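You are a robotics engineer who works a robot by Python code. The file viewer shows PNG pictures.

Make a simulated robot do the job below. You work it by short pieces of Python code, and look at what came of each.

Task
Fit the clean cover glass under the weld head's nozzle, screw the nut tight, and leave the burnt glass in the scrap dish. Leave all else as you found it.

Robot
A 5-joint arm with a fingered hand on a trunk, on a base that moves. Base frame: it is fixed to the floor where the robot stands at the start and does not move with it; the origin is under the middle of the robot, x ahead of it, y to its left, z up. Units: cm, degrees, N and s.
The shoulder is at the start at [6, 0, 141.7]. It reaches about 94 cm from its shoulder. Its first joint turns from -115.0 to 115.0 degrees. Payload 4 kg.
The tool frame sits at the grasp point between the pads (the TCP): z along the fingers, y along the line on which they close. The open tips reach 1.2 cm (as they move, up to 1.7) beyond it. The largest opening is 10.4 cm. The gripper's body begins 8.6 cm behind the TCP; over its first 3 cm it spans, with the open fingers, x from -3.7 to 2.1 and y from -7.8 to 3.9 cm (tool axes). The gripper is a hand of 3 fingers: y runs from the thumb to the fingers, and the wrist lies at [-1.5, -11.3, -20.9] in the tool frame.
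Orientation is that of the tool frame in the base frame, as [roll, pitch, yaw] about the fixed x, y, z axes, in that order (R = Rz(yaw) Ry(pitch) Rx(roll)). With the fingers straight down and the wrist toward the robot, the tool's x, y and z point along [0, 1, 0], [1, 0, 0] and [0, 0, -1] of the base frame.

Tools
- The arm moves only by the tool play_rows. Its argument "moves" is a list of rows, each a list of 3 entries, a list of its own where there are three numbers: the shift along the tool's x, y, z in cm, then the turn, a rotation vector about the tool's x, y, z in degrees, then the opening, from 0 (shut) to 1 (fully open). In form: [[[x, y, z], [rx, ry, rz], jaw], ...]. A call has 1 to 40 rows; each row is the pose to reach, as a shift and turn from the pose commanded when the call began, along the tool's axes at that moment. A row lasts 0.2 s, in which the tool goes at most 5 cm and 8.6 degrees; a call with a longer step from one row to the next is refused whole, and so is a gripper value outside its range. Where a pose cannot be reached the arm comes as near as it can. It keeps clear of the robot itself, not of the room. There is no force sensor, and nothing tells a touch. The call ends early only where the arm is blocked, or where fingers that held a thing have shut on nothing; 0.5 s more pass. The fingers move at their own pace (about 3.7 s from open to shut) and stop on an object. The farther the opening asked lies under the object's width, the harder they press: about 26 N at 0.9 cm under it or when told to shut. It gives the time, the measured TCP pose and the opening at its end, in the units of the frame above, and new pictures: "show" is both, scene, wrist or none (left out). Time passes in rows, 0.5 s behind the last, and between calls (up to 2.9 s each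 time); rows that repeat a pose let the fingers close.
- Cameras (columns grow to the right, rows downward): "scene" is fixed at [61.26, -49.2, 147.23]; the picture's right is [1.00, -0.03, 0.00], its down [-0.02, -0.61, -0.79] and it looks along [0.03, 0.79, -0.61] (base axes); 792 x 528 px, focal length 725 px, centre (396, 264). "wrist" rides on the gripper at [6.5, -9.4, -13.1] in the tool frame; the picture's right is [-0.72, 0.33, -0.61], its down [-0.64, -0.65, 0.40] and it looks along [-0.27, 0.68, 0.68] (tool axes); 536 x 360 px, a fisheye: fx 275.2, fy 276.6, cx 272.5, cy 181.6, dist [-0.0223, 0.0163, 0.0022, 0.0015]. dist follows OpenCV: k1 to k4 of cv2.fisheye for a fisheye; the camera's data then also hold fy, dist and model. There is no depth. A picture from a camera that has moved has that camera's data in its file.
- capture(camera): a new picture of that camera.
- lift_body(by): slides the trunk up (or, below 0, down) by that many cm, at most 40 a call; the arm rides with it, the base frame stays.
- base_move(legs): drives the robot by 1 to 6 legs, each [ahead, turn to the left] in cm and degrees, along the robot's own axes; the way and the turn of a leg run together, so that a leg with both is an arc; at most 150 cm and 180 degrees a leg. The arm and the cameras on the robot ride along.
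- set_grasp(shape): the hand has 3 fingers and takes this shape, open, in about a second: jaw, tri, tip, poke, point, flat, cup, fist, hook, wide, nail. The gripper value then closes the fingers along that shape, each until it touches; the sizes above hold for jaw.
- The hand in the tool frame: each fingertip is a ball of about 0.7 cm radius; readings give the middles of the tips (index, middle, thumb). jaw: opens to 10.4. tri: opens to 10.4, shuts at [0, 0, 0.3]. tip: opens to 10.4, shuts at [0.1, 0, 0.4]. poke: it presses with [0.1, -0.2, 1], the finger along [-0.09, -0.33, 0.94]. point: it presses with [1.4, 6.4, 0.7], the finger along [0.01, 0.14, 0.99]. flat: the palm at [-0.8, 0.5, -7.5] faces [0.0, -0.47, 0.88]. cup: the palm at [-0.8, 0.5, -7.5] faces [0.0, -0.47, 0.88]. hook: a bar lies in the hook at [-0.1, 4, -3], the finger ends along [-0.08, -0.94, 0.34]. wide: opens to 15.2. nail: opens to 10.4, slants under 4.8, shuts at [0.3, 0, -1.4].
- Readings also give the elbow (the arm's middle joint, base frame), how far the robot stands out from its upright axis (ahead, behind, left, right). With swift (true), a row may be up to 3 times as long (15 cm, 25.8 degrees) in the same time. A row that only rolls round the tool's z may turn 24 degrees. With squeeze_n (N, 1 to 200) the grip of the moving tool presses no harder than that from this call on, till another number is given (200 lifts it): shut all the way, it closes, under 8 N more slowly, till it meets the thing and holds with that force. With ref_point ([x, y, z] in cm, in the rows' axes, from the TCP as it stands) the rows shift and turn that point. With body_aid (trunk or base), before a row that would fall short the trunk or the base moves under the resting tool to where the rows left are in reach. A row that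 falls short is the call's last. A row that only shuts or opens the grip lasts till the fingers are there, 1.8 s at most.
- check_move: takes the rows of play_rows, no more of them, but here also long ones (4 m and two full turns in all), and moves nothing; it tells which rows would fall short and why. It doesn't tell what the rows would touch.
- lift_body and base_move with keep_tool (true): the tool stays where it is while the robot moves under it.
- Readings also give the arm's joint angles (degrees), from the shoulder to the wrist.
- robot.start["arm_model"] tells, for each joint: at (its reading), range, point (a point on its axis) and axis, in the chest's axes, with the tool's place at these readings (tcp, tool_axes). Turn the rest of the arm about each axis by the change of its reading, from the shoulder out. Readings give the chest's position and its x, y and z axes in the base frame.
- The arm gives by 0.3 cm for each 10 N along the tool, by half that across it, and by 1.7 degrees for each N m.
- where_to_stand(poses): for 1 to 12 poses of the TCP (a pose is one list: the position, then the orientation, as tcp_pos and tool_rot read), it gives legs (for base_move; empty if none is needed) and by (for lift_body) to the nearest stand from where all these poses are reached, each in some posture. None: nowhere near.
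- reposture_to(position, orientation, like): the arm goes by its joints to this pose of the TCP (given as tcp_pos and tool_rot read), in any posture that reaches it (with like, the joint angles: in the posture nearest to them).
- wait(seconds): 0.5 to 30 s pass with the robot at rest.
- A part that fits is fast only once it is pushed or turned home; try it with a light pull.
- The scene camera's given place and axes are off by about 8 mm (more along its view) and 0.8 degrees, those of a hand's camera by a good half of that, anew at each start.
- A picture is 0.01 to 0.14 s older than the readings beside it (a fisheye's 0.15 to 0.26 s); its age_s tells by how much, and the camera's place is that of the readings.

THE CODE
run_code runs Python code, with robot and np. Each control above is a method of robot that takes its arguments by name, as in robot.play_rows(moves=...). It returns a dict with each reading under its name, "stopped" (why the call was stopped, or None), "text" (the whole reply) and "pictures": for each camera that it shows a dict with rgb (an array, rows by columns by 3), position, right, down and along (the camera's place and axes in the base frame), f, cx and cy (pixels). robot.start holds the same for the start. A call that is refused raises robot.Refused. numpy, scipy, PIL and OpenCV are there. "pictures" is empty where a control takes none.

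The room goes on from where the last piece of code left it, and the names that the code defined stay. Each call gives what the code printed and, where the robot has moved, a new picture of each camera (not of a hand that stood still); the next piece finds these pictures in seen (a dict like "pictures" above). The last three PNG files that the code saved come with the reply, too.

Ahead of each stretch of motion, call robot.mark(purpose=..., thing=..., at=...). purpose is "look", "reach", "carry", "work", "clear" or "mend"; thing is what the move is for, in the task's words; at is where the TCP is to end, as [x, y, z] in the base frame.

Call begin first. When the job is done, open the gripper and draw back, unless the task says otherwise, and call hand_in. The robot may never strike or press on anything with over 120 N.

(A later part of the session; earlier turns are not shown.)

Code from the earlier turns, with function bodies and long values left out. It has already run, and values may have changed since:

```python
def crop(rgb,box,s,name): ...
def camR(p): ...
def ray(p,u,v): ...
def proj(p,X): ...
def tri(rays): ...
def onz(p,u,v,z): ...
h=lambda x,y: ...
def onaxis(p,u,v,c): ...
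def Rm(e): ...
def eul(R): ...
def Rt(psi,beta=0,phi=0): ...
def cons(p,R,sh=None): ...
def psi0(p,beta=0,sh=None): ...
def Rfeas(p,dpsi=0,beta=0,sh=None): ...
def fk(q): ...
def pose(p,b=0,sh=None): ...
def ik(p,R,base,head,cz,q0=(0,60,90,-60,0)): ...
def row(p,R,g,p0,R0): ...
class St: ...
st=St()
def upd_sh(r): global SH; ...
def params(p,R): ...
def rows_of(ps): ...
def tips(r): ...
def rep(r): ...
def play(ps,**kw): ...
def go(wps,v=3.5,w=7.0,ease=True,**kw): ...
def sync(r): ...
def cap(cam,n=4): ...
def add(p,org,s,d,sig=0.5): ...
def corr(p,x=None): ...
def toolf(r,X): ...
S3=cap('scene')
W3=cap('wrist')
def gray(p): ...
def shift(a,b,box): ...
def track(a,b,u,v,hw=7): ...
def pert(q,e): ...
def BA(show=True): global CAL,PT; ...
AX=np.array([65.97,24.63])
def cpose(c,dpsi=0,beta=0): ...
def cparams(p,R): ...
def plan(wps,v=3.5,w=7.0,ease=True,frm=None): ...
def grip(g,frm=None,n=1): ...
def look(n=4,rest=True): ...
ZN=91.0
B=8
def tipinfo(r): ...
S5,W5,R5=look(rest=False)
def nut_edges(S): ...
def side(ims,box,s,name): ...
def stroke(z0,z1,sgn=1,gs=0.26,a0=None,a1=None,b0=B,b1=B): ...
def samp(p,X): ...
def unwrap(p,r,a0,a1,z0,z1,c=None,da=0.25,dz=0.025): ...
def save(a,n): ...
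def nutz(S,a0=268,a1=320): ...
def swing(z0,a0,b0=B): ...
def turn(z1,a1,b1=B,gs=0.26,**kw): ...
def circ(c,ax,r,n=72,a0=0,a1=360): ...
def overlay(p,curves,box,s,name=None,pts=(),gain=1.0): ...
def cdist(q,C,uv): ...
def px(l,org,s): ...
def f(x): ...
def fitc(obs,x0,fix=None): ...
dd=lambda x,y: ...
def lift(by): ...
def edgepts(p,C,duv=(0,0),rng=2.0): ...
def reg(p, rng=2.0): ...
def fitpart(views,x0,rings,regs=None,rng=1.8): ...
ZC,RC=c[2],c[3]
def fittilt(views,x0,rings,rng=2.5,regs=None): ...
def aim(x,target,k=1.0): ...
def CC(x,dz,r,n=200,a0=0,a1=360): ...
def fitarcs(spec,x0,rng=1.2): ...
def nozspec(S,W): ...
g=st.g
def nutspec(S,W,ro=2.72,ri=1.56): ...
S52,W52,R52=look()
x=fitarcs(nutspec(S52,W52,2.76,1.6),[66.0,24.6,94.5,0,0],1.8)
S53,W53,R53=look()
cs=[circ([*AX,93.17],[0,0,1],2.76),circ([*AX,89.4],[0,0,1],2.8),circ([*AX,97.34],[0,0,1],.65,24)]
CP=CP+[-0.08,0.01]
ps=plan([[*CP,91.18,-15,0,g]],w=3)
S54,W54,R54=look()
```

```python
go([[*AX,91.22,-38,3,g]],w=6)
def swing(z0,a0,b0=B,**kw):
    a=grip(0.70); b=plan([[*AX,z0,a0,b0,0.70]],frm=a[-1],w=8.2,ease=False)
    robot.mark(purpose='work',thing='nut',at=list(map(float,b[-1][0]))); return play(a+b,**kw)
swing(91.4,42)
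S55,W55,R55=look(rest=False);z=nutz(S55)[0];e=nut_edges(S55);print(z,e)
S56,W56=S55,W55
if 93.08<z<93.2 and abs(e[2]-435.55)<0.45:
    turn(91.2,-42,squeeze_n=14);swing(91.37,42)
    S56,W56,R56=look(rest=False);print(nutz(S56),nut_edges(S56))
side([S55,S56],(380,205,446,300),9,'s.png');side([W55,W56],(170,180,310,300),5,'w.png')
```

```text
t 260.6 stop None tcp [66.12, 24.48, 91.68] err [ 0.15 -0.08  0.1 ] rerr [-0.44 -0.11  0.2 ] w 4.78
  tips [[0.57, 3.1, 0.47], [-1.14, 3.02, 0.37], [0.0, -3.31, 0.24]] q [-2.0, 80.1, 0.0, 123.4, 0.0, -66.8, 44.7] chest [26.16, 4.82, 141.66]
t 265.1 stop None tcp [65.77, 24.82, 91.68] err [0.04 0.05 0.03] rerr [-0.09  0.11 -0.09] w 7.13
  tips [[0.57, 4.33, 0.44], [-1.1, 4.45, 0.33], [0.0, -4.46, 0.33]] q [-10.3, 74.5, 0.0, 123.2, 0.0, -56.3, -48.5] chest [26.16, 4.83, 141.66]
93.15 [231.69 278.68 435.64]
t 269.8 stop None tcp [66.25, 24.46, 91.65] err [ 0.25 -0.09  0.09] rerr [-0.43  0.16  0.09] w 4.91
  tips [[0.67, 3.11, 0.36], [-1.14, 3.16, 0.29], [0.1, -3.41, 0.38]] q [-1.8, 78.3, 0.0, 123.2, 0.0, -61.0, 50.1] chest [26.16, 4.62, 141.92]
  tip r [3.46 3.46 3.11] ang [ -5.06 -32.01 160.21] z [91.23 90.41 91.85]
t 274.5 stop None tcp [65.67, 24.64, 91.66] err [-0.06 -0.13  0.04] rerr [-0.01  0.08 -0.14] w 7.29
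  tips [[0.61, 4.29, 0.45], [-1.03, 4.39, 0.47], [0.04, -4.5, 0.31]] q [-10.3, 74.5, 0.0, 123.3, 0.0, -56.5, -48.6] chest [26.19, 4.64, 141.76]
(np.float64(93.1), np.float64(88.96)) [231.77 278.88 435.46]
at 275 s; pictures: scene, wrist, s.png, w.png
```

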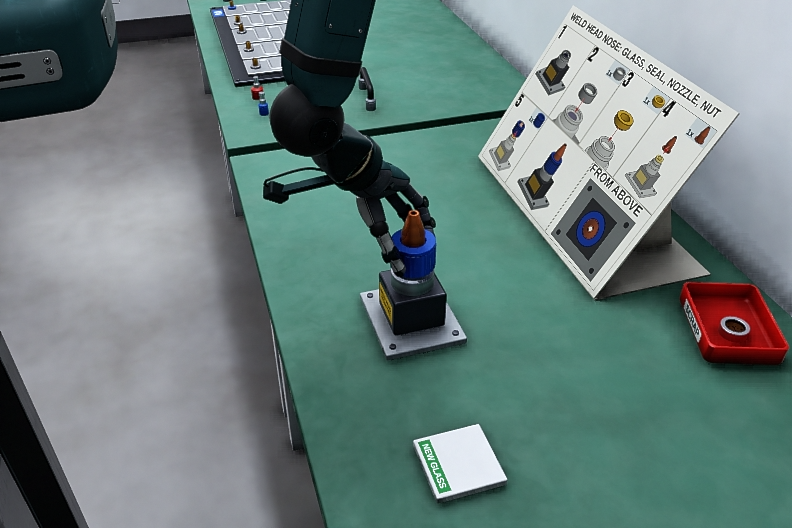

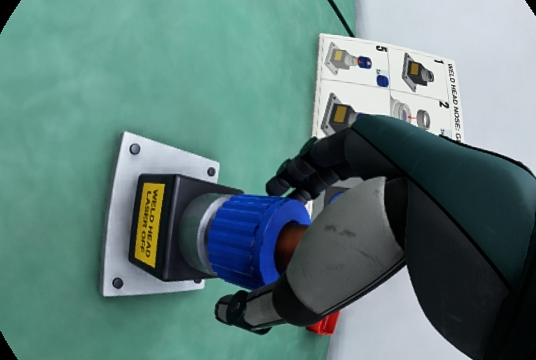

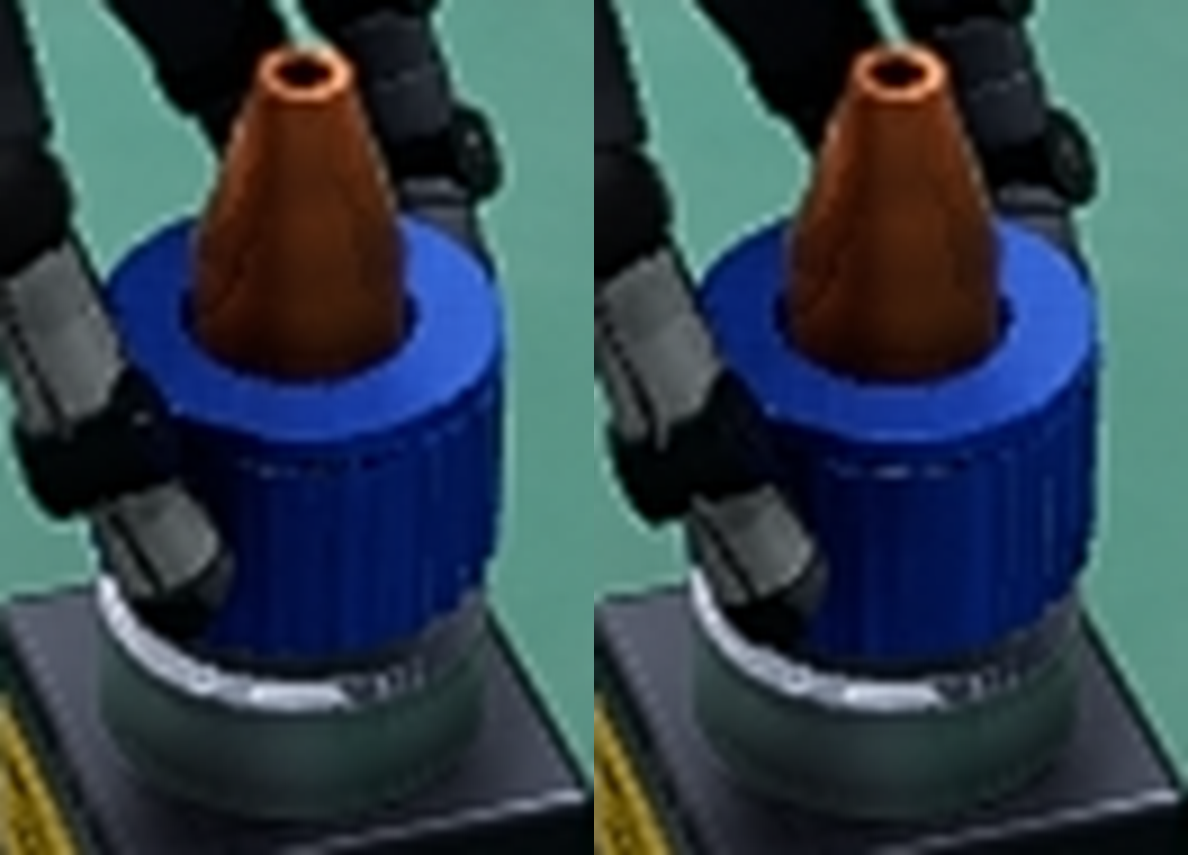

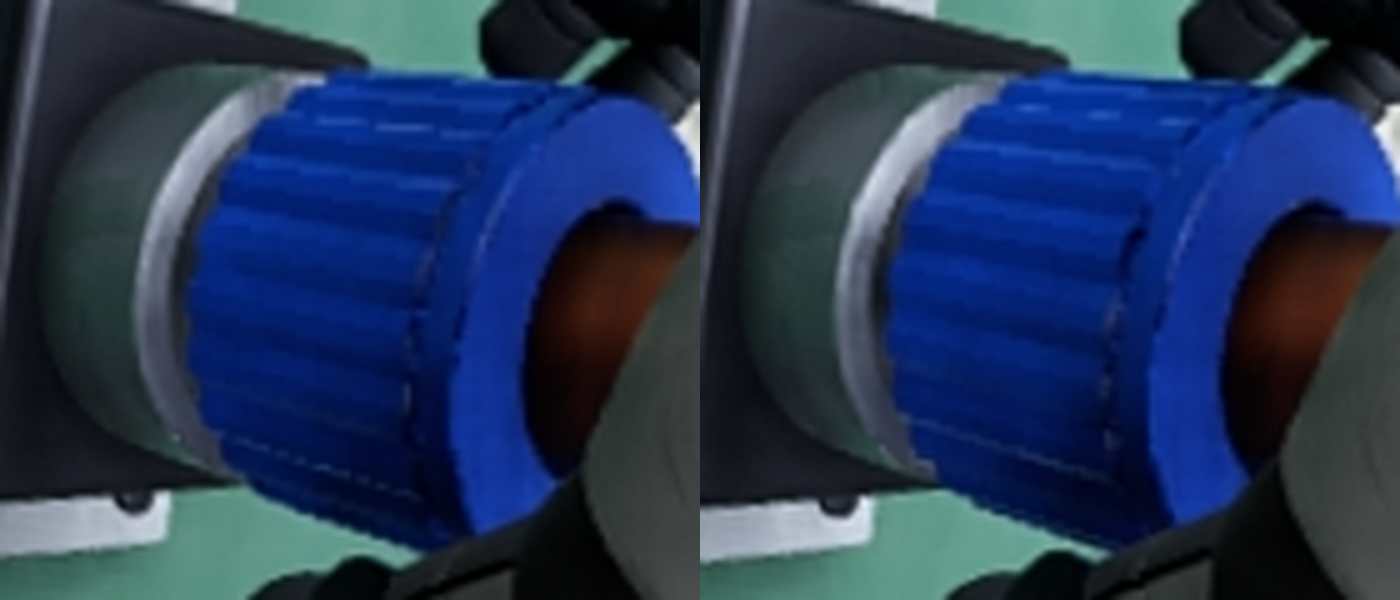

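```python
z=93.105;HIST=[S56]
for i in range(5):
    dz=z-92.75
    turn(ZN+dz-0.05,-42,squeeze_n=200);swing(ZN+dz-0.033,42)
    S,W,R=look(rest=False);z1=nutz(S)[0];e=nut_edges(S);print('STROKE',i,z1,e);HIST.append(S)
    z-=0.0335
    if abs(z1-z)>0.035 or abs(e[2]-435.5)>0.45: break
side([S56,S],(380,205,446,300),9,'s.png')
```

```text
t 279.3 stop None tcp [66.32, 24.48, 91.62] err [ 0.32 -0.07 -0.04] rerr [-0.55  0.12  0.04] w 4.34
  tips [[0.77, 2.89, 0.35], [-1.03, 3.08, 0.28], [-0.02, -3.36, 0.27]] q [-1.7, 78.2, 0.0, 123.2, 0.0, -60.9, 50.0] chest [26.25, 4.8, 141.74]
  tip r [3.35 3.42 2.98] ang [ -2.58 -30.03 162.3 ] z [91.29 90.45 91.84]
t 283.7 stop None tcp [65.88, 24.84, 91.65] err [0.15 0.07 0.08] rerr [ 0.02  0.18 -0.14] w 7.18
  tips [[0.6, 4.42, 0.45], [-1.12, 4.38, 0.39], [-0.08, -4.42, 0.34]] q [-10.3, 74.5, 0.0, 123.1, 0.0, -56.0, -48.3] chest [26.18, 4.56, 141.67]
STROKE 0 93.06 [231.86 279.06 435.35]
t 288.5 stop None tcp [66.17, 24.57, 91.64] err [0.17 0.02 0.01] rerr [-0.11 -0.14 -0.1 ] w 4.35
  tips [[0.68, 3.13, 0.44], [-1.15, 3.12, 0.33], [-0.07, -3.27, 0.26]] q [-1.7, 78.6, 0.0, 123.4, 0.0, -61.7, 50.2] chest [26.14, 4.83, 141.75]
  tip r [3.4  3.29 3.07] ang [ -2.71 -31.17 162.29] z [91.17 90.37 91.83]
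t 293.2 stop None tcp [65.72, 24.77, 91.57] err [-0.01  0.    0.03] rerr [-0.16 -0.08  0.21] w 7.23
  tips [[0.62, 4.4, 0.47], [-1.13, 4.37, 0.39], [0.02, -4.45, 0.31]] q [-10.4, 74.6, 0.0, 123.2, 0.0, -56.4, -48.7] chest [26.08, 4.58, 141.66]
STROKE 1 93.04 [231.85 279.28 435.34]
t 298.1 stop None tcp [66.38, 24.49, 91.59] err [ 0.38 -0.06 -0.01] rerr [-0.3  -0.35  0.15] w 4.36
  tips [[0.71, 2.94, 0.53], [-1.16, 3.02, 0.18], [0.02, -3.42, 0.26]] q [-1.6, 78.5, 0.0, 123.2, 0.0, -61.5, 49.9] chest [26.18, 4.74, 141.69]
  tip r [3.44 3.46 2.99] ang [ -1.76 -31.98 161.37] z [91.09 90.47 91.83]
t 302.6 stop None tcp [65.74, 24.8, 91.53] err [0.01 0.03 0.03] rerr [-0.03  0.3  -0.29] w 7.11
  tips [[0.58, 4.39, 0.44], [-1.1, 4.46, 0.43], [-0.02, -4.53, 0.31]] q [-10.4, 74.7, 0.0, 123.1, 0.0, -56.1, -48.3] chest [26.11, 4.64, 141.75]
STROKE 2 92.99 [231.88 279.35 435.68]
t 307.5 stop None tcp [66.13, 24.65, 91.61] err [0.13 0.1  0.05] rerr [-0.24 -0.19  0.05] w 4.33
  tips [[0.78, 2.96, 0.34], [-1.02, 3.1, 0.31], [-0.01, -3.32, 0.32]] q [-1.8, 78.6, 0.0, 123.1, 0.0, -61.4, 50.1] chest [26.29, 4.81, 141.68]
  tip r [3.22 3.19 3.19] ang [  0.08 -28.45 159.84] z [91.3  90.43 91.78]
t 312.0 stop None tcp [65.76, 24.73, 91.59] err [ 0.03 -0.04  0.12] rerr [-0.18  0.14  0.06] w 7.22
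  tips [[0.62, 4.4, 0.37], [-1.12, 4.47, 0.37], [0.05, -4.47, 0.33]] q [-10.3, 74.8, 0.0, 123.0, 0.0, -56.2, -48.6] chest [26.09, 4.59, 141.73]
STROKE 3 92.96 [231.98 279.8  435.75]
t 316.9 stop None tcp [66.1, 24.3, 91.49] err [ 0.1  -0.25 -0.04] rerr [-0.27  0.01 -0.06] w 4.35
  tips [[0.83, 3.23, 0.55], [-1.23, 3.16, 0.25], [-0.05, -3.2, 0.27]] q [-1.6, 78.6, 0.0, 123.3, 0.0, -61.3, 50.0] chest [26.22, 4.7, 141.74]
  tip r [3.48 3.46 2.99] ang [ -4.61 -37.21 167.21] z [90.97 90.24 91.67]
t 321.7 stop None tcp [65.63, 24.71, 91.55] err [-0.1  -0.06  0.11] rerr [-0.04 -0.01  0.06] w 7.21
  tips [[0.65, 4.29, 0.41], [-1.21, 4.37, 0.34], [-0.02, -4.55, 0.3]] q [-10.3, 74.9, 0.0, 123.0, 0.0, -56.5, -48.6] chest [26.13, 4.62, 141.7]
STROKE 4 92.94 [232.25 279.99 435.74]
at 322 s; pictures: scene, wrist, s.png
```

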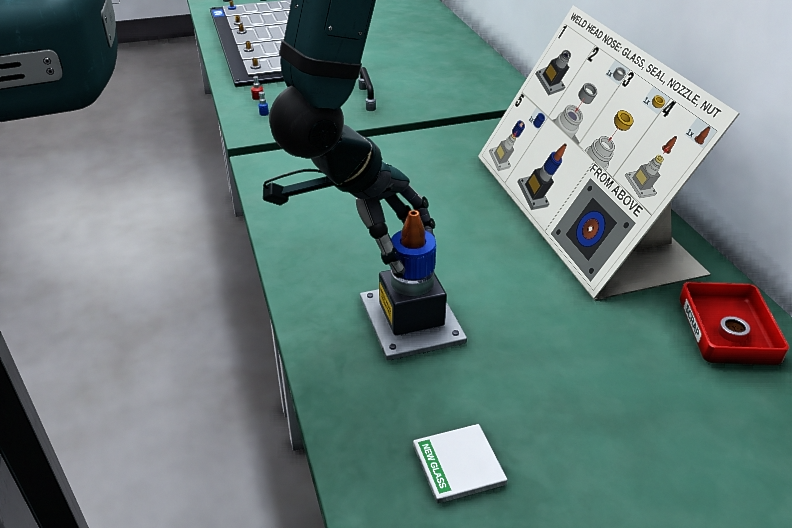

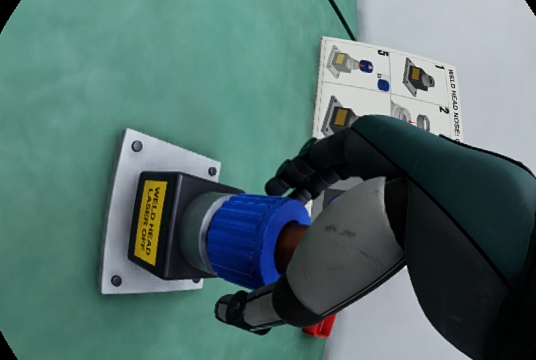

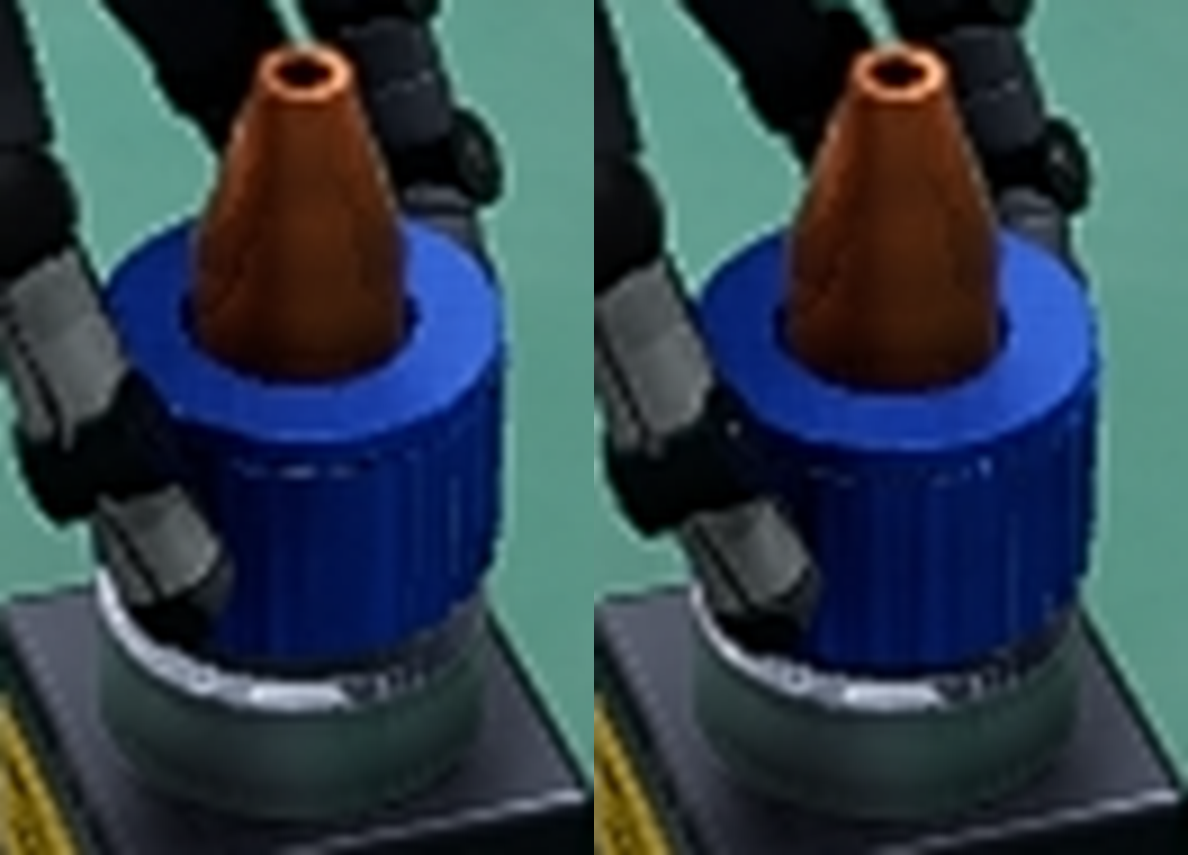

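```python
for i in range(6):
    dz=z-92.75
    turn(ZN+dz-0.05,-42);swing(ZN+dz-0.033,42)
    S,W,R=look(rest=False);z1=nutz(S)[0];e=nut_edges(S);print('STROKE',i,z1,e);HIST.append(S)
    z-=0.0335
    if abs(z1-z)>0.035 or abs(e[2]-435.5)>0.45: break
side([S3,S],(380,205,446,300),9,'s.png')
save(np.vstack([unwrap(corr(w),2.8,190,350,87.5,93.3,da=0.15)*1.8 for w in (S3,S5,HIST[-2],S)]),'u2.png')
```

```text
t 326.5 stop None tcp [66.14, 24.44, 91.56] err [ 0.14 -0.11  0.06] rerr [-0.27 -0.27 -0.  ] w 4.37
  tips [[0.79, 2.95, 0.41], [-1.04, 3.18, 0.27], [0.03, -3.28, 0.31]] q [-1.7, 78.8, 0.0, 123.1, 0.0, -61.7, 50.1] chest [26.2, 4.7, 141.7]
  tip r [3.23 3.39 3.07] ang [ -2.87 -31.85 162.8 ] z [91.2  90.39 91.75]
t 331.1 stop None tcp [65.68, 24.75, 91.45] err [-0.05 -0.02  0.05] rerr [-0.18  0.14  0.16] w 7.26
  tips [[0.63, 4.36, 0.4], [-1.13, 4.35, 0.3], [0.02, -4.5, 0.31]] q [-10.4, 74.9, 0.0, 122.9, 0.0, -56.2, -48.6] chest [26.2, 4.55, 141.72]
STROKE 0 92.91 [232.28 280.13 435.71]
t 335.9 stop None tcp [66.22, 24.5, 91.46] err [ 0.22 -0.05 -0.  ] rerr [-0.24 -0.19  0.15] w 4.36
  tips [[0.83, 2.98, 0.49], [-0.98, 3.0, 0.3], [0.04, -3.45, 0.27]] q [-1.7, 78.7, 0.0, 123.0, 0.0, -61.5, 50.1] chest [26.27, 4.86, 141.72]
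  tip r [3.35 3.24 3.17] ang [ -0.49 -29.77 161.74] z [91.04 90.32 91.71]
t 340.6 stop None tcp [65.82, 24.81, 91.47] err [0.09 0.04 0.1 ] rerr [-0.1   0.11  0.01] w 7.13
  tips [[0.56, 4.35, 0.42], [-1.1, 4.32, 0.35], [0.06, -4.43, 0.32]] q [-10.3, 74.8, 0.0, 123.0, 0.0, -56.3, -48.4] chest [26.22, 4.57, 141.71]
STROKE 1 92.88 [232.68 280.27 435.58]
t 345.5 stop None tcp [66.11, 24.3, 91.48] err [ 0.11 -0.25  0.05] rerr [-0.39 -0.03 -0.  ] w 4.39
  tips [[0.6, 3.12, 0.41], [-1.1, 3.07, 0.26], [0.04, -3.33, 0.24]] q [-1.6, 78.8, 0.0, 123.1, 0.0, -61.4, 50.0] chest [26.22, 4.7, 141.71]
  tip r [3.34 3.35 3.1 ] ang [ -8.7  -35.69 165.9 ] z [90.99 90.3  91.75]
t 350.0 stop None tcp [65.7, 24.77, 91.59] err [-0.03  0.    0.25] rerr [-0.06  0.21  0.21] w 7.16
  tips [[0.66, 4.3, 0.42], [-1.09, 4.34, 0.35], [-0.06, -4.46, 0.3]] q [-10.4, 74.8, 0.0, 122.9, 0.0, -56.1, -48.6] chest [26.12, 4.57, 141.72]
STROKE 2 92.84 [232.77 280.38 435.51]
t 354.9 stop None tcp [66.3, 24.37, 91.5] err [ 0.3  -0.18  0.1 ] rerr [-0.3  -0.35  0.05] w 4.3
  tips [[0.73, 3.0, 0.33], [-0.98, 3.06, 0.27], [0.15, -3.43, 0.36]] q [-1.6, 78.8, 0.0, 122.9, 0.0, -61.6, 50.0] chest [26.11, 4.85, 141.67]
  tip r [3.43 3.44 3.05] ang [ -5.56 -31.06 160.83] z [91.18 90.38 91.72]
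t 359.4 stop None tcp [65.85, 24.71, 91.5] err [ 0.12 -0.06  0.2 ] rerr [-0.06  0.21 -0.29] w 7.41
  tips [[0.61, 4.42, 0.43], [-1.16, 4.36, 0.36], [0.05, -4.47, 0.28]] q [-10.3, 74.9, 0.0, 122.9, 0.0, -56.3, -48.3] chest [26.22, 4.62, 141.73]
STROKE 3 92.81 [232.97 280.61 435.6 ]
t 364.3 stop None tcp [66.22, 24.55, 91.55] err [0.22 0.   0.19] rerr [-0.14 -0.22  0.05] w 4.41
  tips [[0.79, 2.96, 0.38], [-0.94, 3.13, 0.29], [-0.18, -3.33, 0.25]] q [-1.8, 78.7, 0.0, 123.0, 0.0, -61.4, 50.2] chest [26.19, 4.79, 141.74]
  tip r [3.32 3.34 3.08] ang [ -1.15 -28.05 164.42] z [91.21 90.42 91.7 ]
t 368.8 stop None tcp [65.76, 24.84, 91.37] err [0.03 0.07 0.1 ] rerr [-0.15  0.23  0.06] w 7.28
  tips [[0.65, 4.29, 0.34], [-0.97, 4.39, 0.41], [0.06, -4.53, 0.29]] q [-10.4, 74.9, 0.0, 122.8, 0.0, -56.2, -48.5] chest [26.1, 4.54, 141.69]
STROKE 4 92.76 [233.3  280.73 435.43]
t 373.5 stop None tcp [66.16, 24.35, 91.35] err [ 0.16 -0.2   0.02] rerr [-0.42 -0.12  0.15] w 4.38
  tips [[0.71, 3.01, 0.41], [-1.04, 3.0, 0.32], [0.09, -3.32, 0.29]] q [-1.6, 79.0, 0.0, 123.0, 0.0, -61.5, 49.8] chest [26.12, 4.58, 141.69]
  tip r [3.3  3.27 3.06] ang [ -5.69 -33.39 163.66] z [90.93 90.16 91.59]
t 378.0 stop None tcp [65.73, 24.79, 91.4] err [-0.    0.02  0.16] rerr [-0.15  0.23  0.06] w 7.23
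  tips [[0.6, 4.27, 0.44], [-1.06, 4.3, 0.42], [-0.03, -4.48, 0.26]] q [-10.4, 74.9, 0.0, 122.8, 0.0, -56.1, -48.6] chest [26.12, 4.54, 141.69]
STROKE 5 92.74 [233.14 280.85 435.52]
at 378 s; pictures: scene, wrist, s.png, u2.png
```

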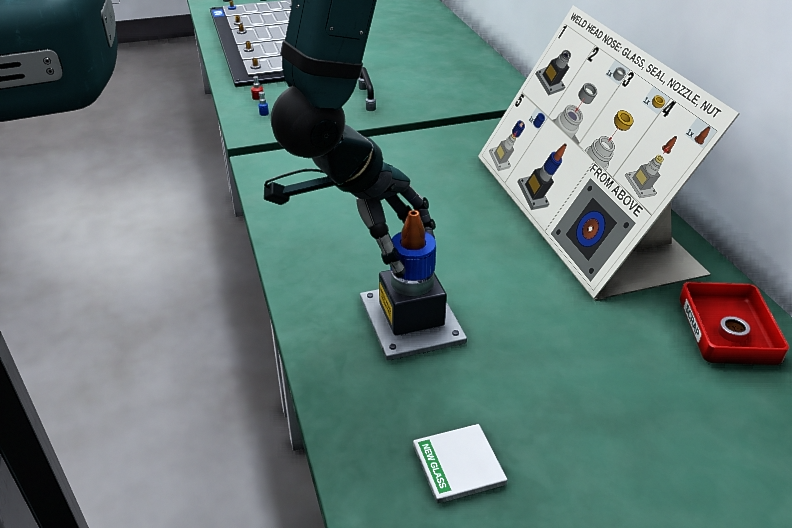

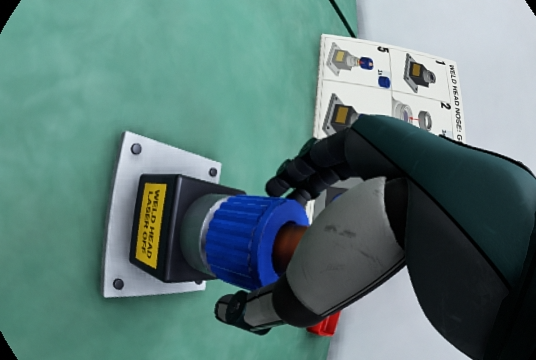

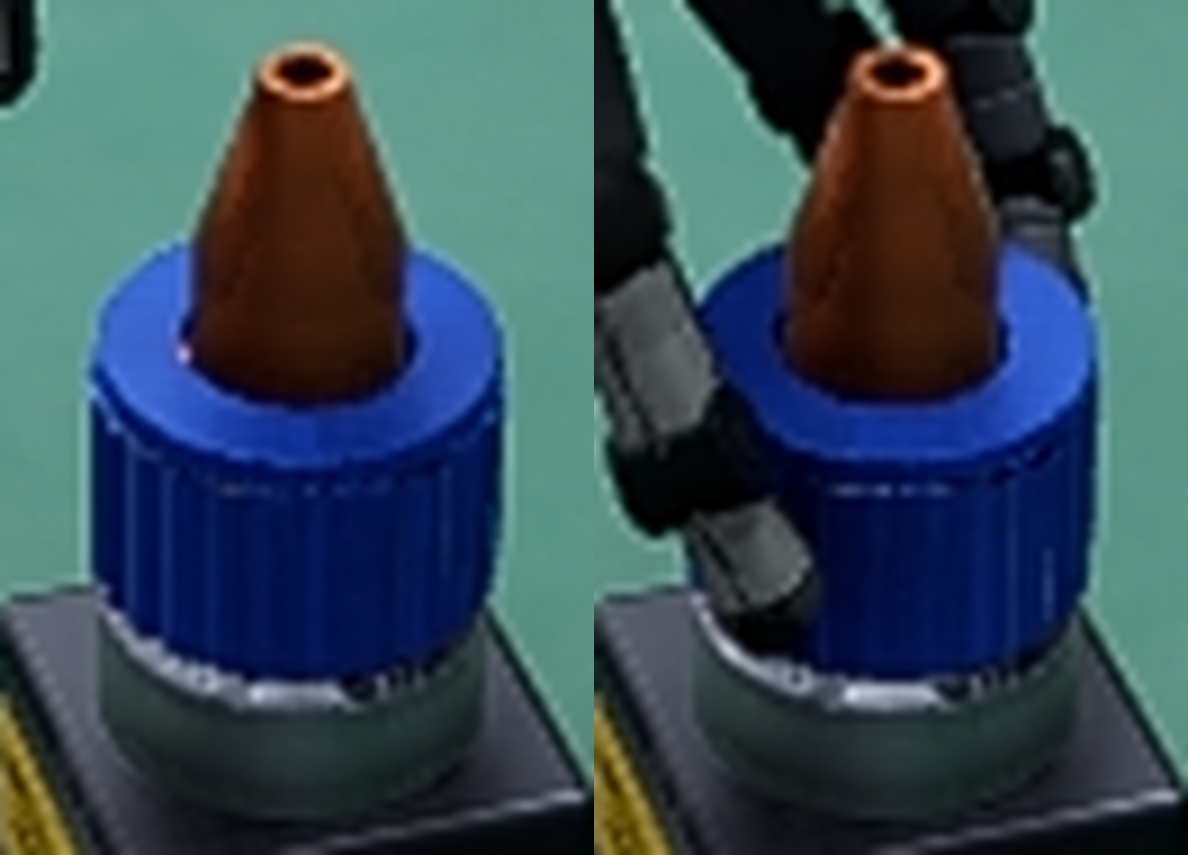

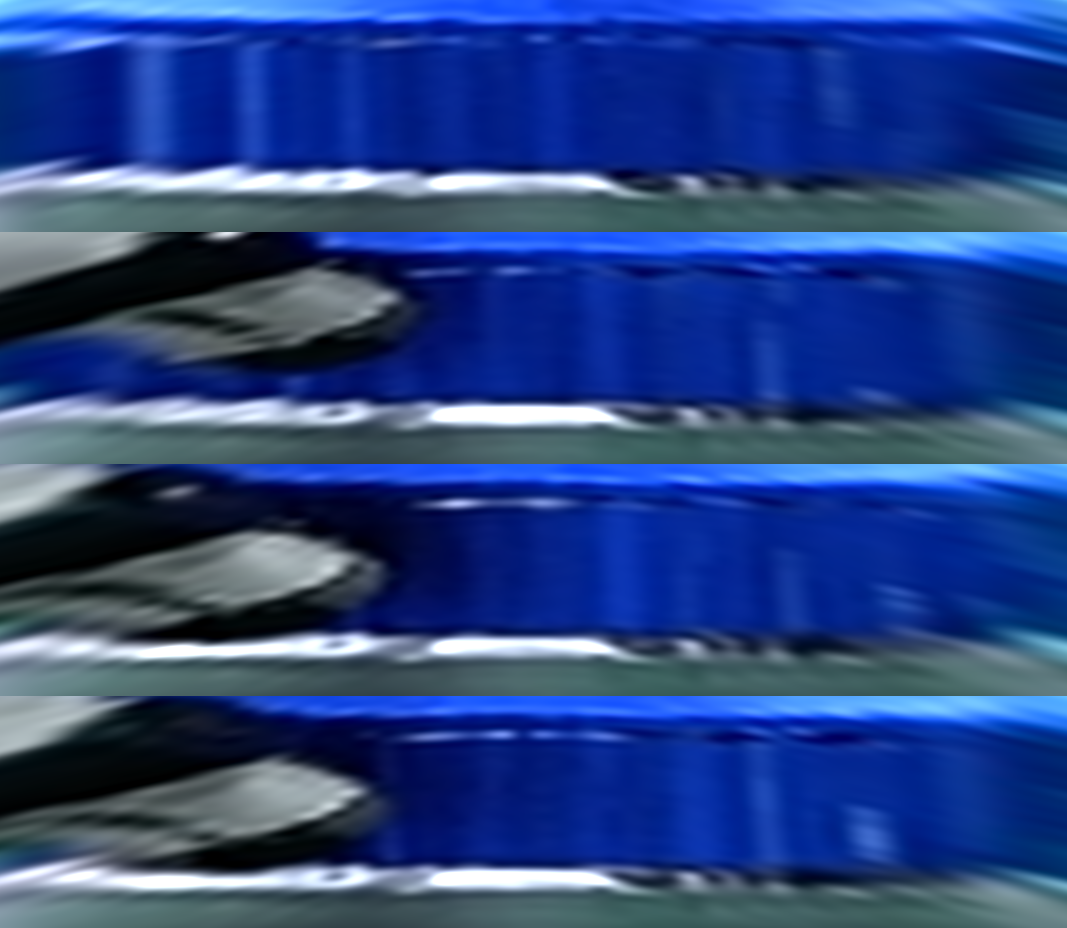

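```python
turn(ZN-0.05,-42,gs=0.1)
S57,W57,R57=look()
swing(ZN,20,4)
S58,W58,R58=look();print(nutz(S58),nut_edges(S58))
save(np.vstack([unwrap(corr(w),2.8,190,350,87.5,93.3,da=0.15)*1.8 for w in (S3,HIST[-1],S57,S58)]),'u2.png')
```

```text
t 382.9 stop None tcp [66.31, 24.73, 91.6] err [0.31 0.18 0.29] rerr [-0.08 -0.06  0.04] w 4.3
  tips [[0.75, 2.96, 0.44], [-0.97, 3.13, 0.24], [-0.37, -3.3, 0.32]] q [-2.1, 78.6, 0.0, 122.9, 0.0, -61.2, 50.3] chest [26.19, 4.73, 141.7]
  tip r [3.4  3.35 3.03] ang [  1.89 -25.45 163.15] z [91.18 90.49 91.6 ]
t 383.4 stop None tcp [66.3, 24.7, 91.58] err [0.3  0.15 0.27] rerr [-0.11 -0.14  0.2 ] w 4.3
  tips [[0.75, 2.96, 0.44], [-0.97, 3.13, 0.24], [-0.25, -3.29, 0.24]] q [-2.0, 78.7, 0.0, 122.9, 0.0, -61.3, 50.1] chest [26.19, 4.73, 141.7]
t 387.4 stop None tcp [65.91, 24.75, 91.56] err [ 0.06 -0.03  0.25] rerr [-0.08  0.06  0.02] w 7.11
  tips [[0.56, 4.4, 0.42], [-1.02, 4.35, 0.39], [0.02, -4.47, 0.29]] q [-7.8, 72.7, 0.0, 121.9, 0.0, -49.5, -22.4] chest [26.28, 4.78, 141.64]
t 387.9 stop None tcp [65.9, 24.77, 91.56] err [ 0.05 -0.01  0.25] rerr [-0.08  0.2  -0.1 ] w 7.11
  tips [[0.56, 4.4, 0.42], [-1.02, 4.35, 0.39], [0.02, -4.47, 0.29]] q [-7.8, 72.7, 0.0, 121.9, 0.0, -49.4, -22.4] chest [26.27, 4.78, 141.64]
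(np.float64(92.69), np.float64(88.96)) [233.66 280.84 436.16]
at 388 s; pictures: scene, wrist, u2.png
```

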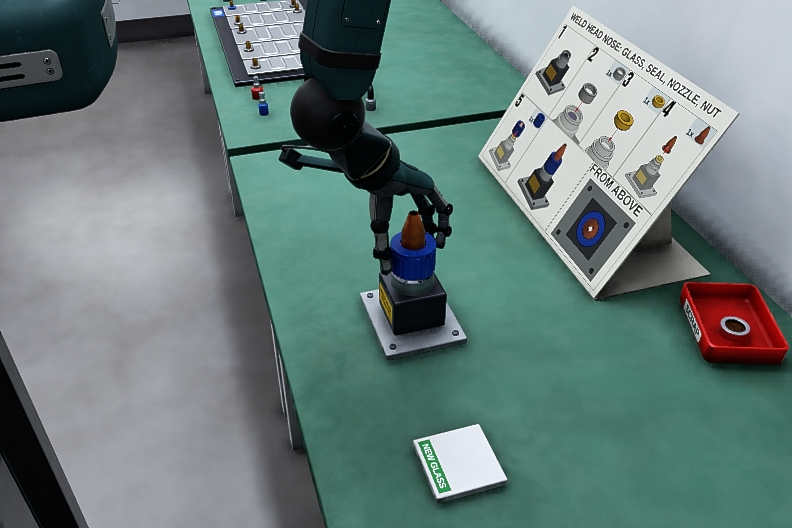

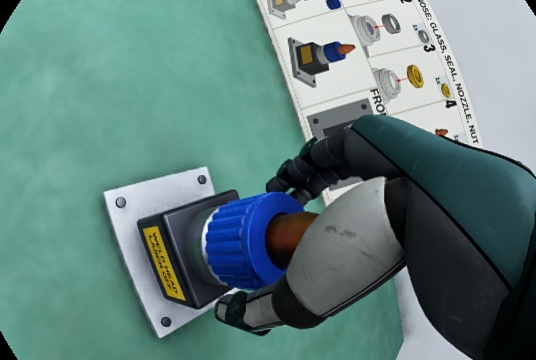

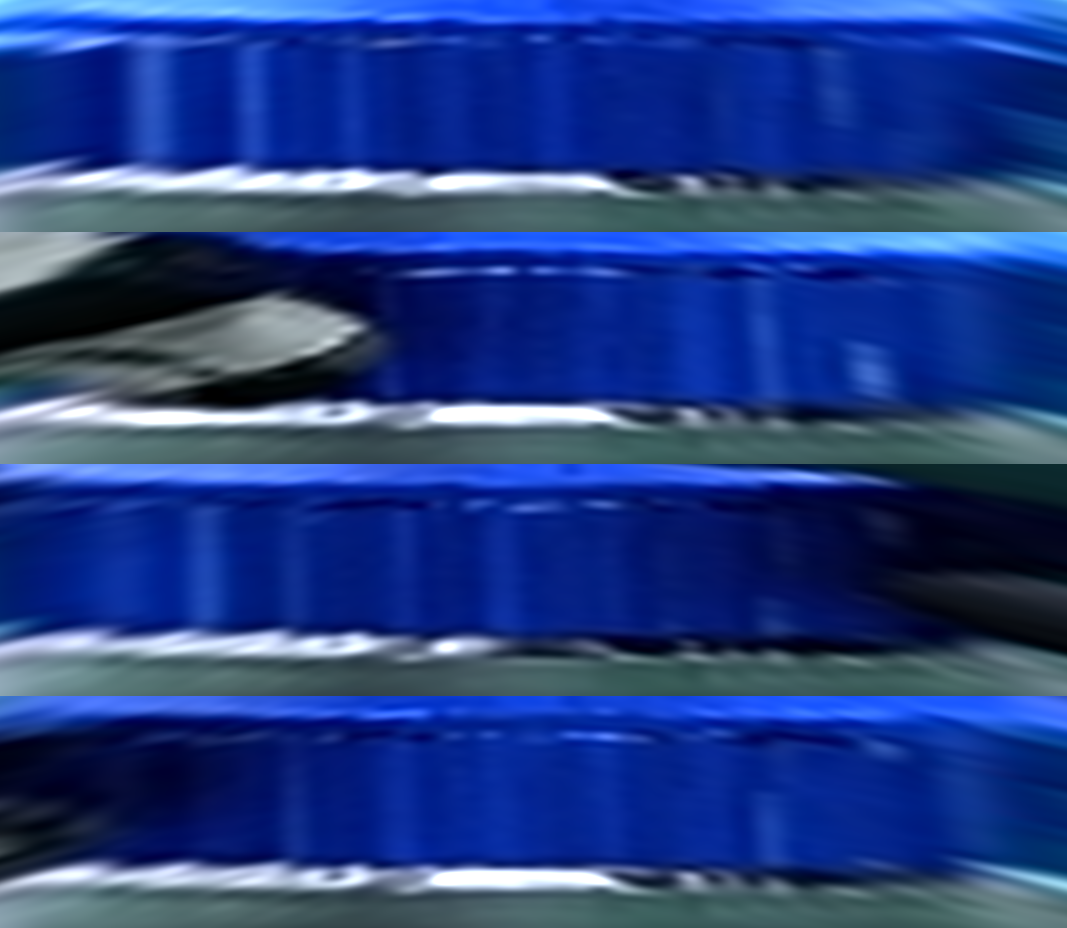

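```python
turn(ZN,11,4,gs=0.0)
S59,W59,R59=look()
r=go([[*AX,ZN,-10,4,0.0]],w=4);tipinfo(r)
S60,W60,R60=look();print(nutz(S59),nutz(S60))
save(np.vstack([unwrap(corr(w),2.8,190,350,87.5,93.3,da=0.15)*1.8 for w in (S3,S58,S59,S60)]),'u2.png')
save(np.vstack([unwrap(corr(w),2.8,100,260,87.5,93.3,da=0.15)*1.3 for w in (W3,W58,W59,W60)]),'u.png')
```

```text
t 390.0 stop None tcp [65.68, 25.01, 91.46] err [-0.21  0.24  0.13] rerr [ 0.1  -0.08  0.28] w 4.4
  tips [[0.68, 3.09, 0.35], [-1.06, 3.31, 0.44], [-0.45, -3.14, 0.35]] q [-7.1, 72.3, 0.0, 121.6, 0.0, -47.7, -12.2] chest [26.26, 4.82, 141.64]
  tip r [3.25 3.34 3.16] ang [  56.98   26.13 -142.88] z [90.83 90.92 91.38]
t 390.5 stop None tcp [65.71, 24.98, 91.46] err [-0.18  0.21  0.13] rerr [ 0.04 -0.    0.47] w 4.42
  tips [[0.68, 3.09, 0.35], [-1.01, 3.34, 0.38], [-0.26, -3.16, 0.3]] q [-7.1, 72.3, 0.0, 121.6, 0.0, -47.6, -12.4] chest [26.29, 4.81, 141.64]
t 392.6 stop None tcp [66.02, 25.68, 91.45] err [0.05 0.96 0.09] rerr [ 0.18 -0.49  1.12] w 3.84
  tips [[0.69, 2.59, 0.44], [-1.26, 3.24, 0.47], [1.7, -1.97, 0.01]] q [-5.3, 73.1, 0.0, 121.4, 0.0, -48.5, 10.9] chest [26.12, 4.84, 141.83]
  tip r [3.39 3.55 3.13] ang [ 47.39  13.38 137.67] z [90.93 90.65 91.74]
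t 393.1 stop None tcp [65.91, 25.68, 91.51] err [-0.06  0.96  0.15] rerr [-0.04 -0.45  0.63] w 3.83
  tips [[0.82, 2.61, 0.34], [-1.08, 3.19, 0.33], [1.74, -2.13, 0.1]] q [-5.1, 73.1, 0.0, 121.4, 0.0, -48.3, 11.3] chest [26.14, 5.14, 141.65]
(np.float64(92.67), np.float64(88.95)) (np.float64(92.64), np.float64(88.96))
at 393 s; pictures: scene, wrist, u2.png, u.png
```

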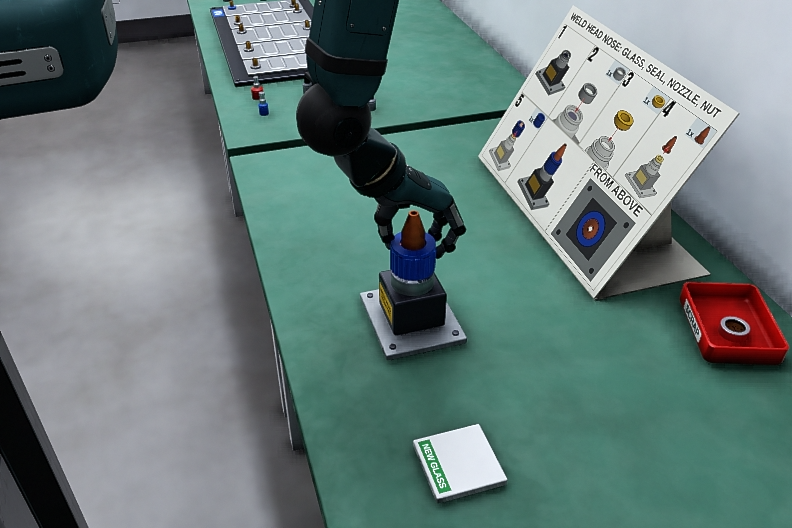

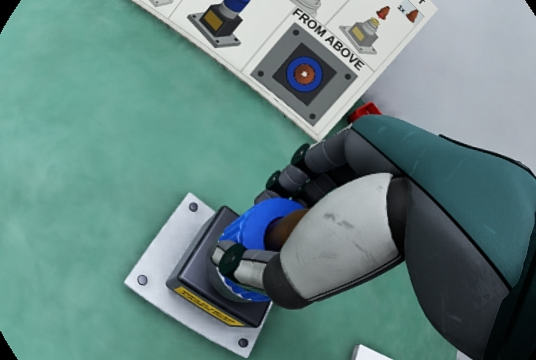

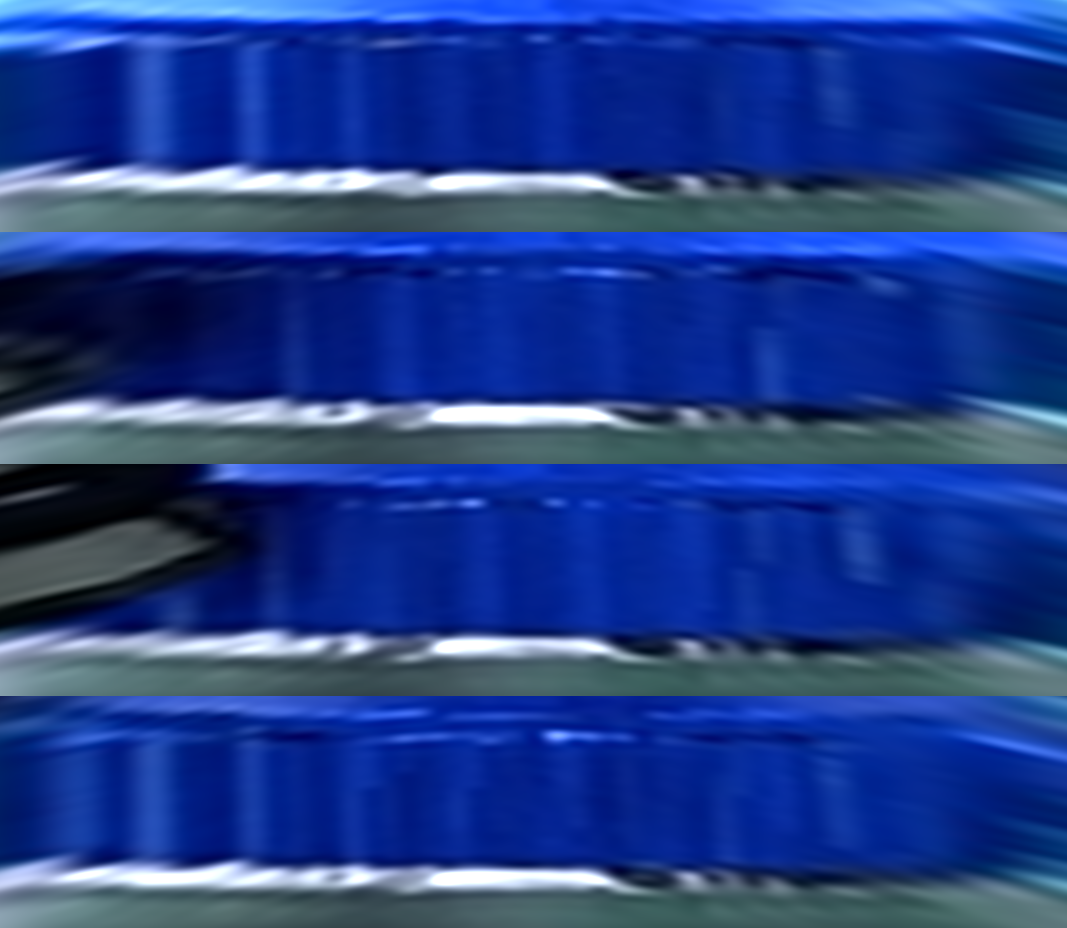

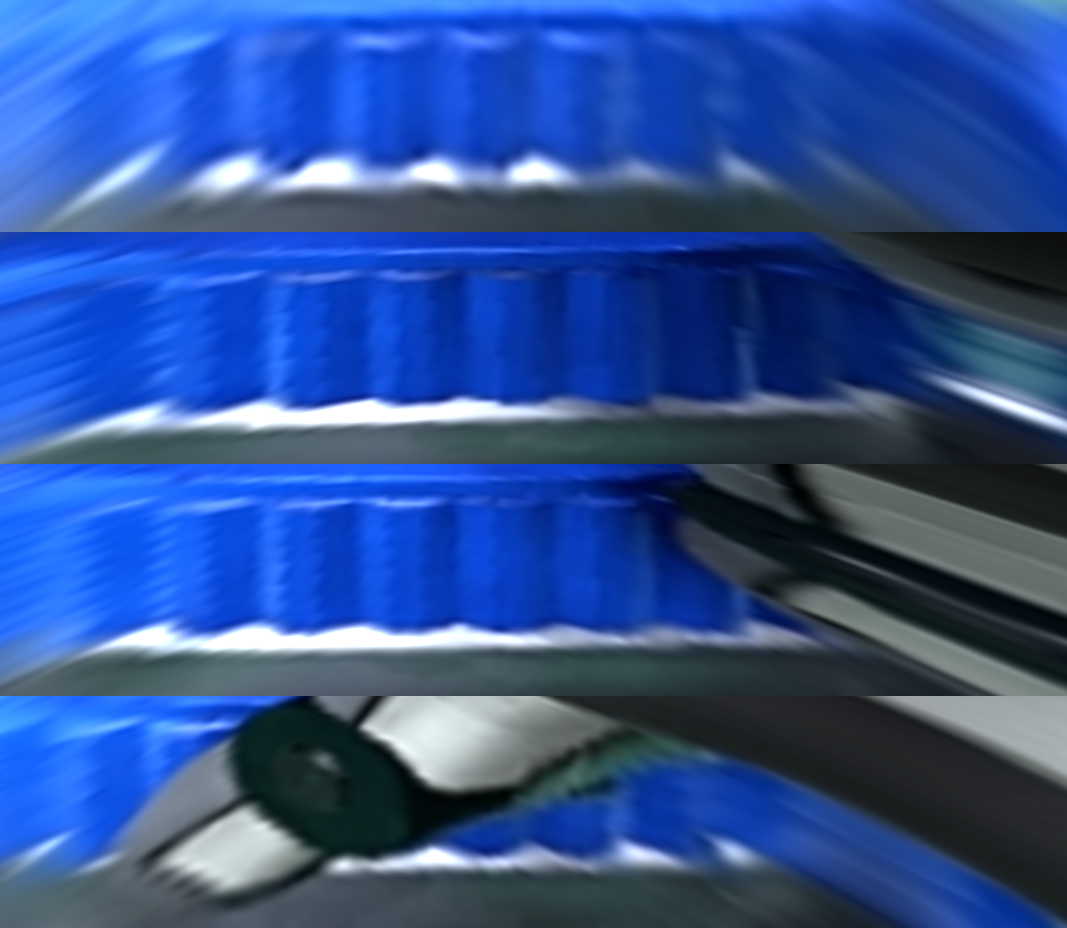

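```python
xt=st.R[:,0][:2]; c1=AX+1.3*xt
robot.mark(purpose='clear',thing='nut',at=[*map(float,c1),91.4])
a=[(*cpose([*(AX+k*xt),ZN+0.1],-10,4),0.8) for k in (0.3,0.7,1.1,1.3)]
r=play(a+grip(0.8,frm=a[-1],n=5));tipinfo(r)
S61,W61,R61=look();print(nutz(S61));tipinfo(R61)
save(np.vstack([unwrap(corr(w),2.8,190,350,87.5,93.3,da=0.15)*1.8 for w in (S3,S58,S60,S61)]),'u2.png')
side([S3,S61],(380,205,446,300),9,'s.png')
```

```text
t 395.1 stop None tcp [65.61, 26.04, 91.52] err [-0.02  0.08  0.06] rerr [ 0.08  0.21 -0.09] w 8.17
  tips [[0.58, 4.79, 0.42], [-1.04, 4.93, 0.41], [-0.08, -5.02, 0.37]] q [-6.4, 72.6, 0.0, 121.4, 0.0, -47.3, 11.5] chest [26.16, 4.67, 141.67]
  tip r [5.26 4.98 5.15] ang [  40.71   22.81 -178.47] z [90.82 90.64 91.51]
t 395.7 stop None tcp [65.61, 26.04, 91.52] err [-0.02  0.08  0.06] rerr [ 0.08  0.21 -0.09] w 8.17
  tips [[0.58, 4.79, 0.42], [-1.04, 4.93, 0.41], [-0.08, -5.02, 0.37]] q [-6.4, 72.6, 0.0, 121.4, 0.0, -47.3, 11.5] chest [26.16, 4.67, 141.67]
(np.float64(92.65), np.float64(88.96))
  tip r [5.26 4.98 5.15] ang [  40.71   22.81 -178.47] z [90.82 90.64 91.51]
at 396 s; pictures: scene, wrist, u2.png, s.png
```

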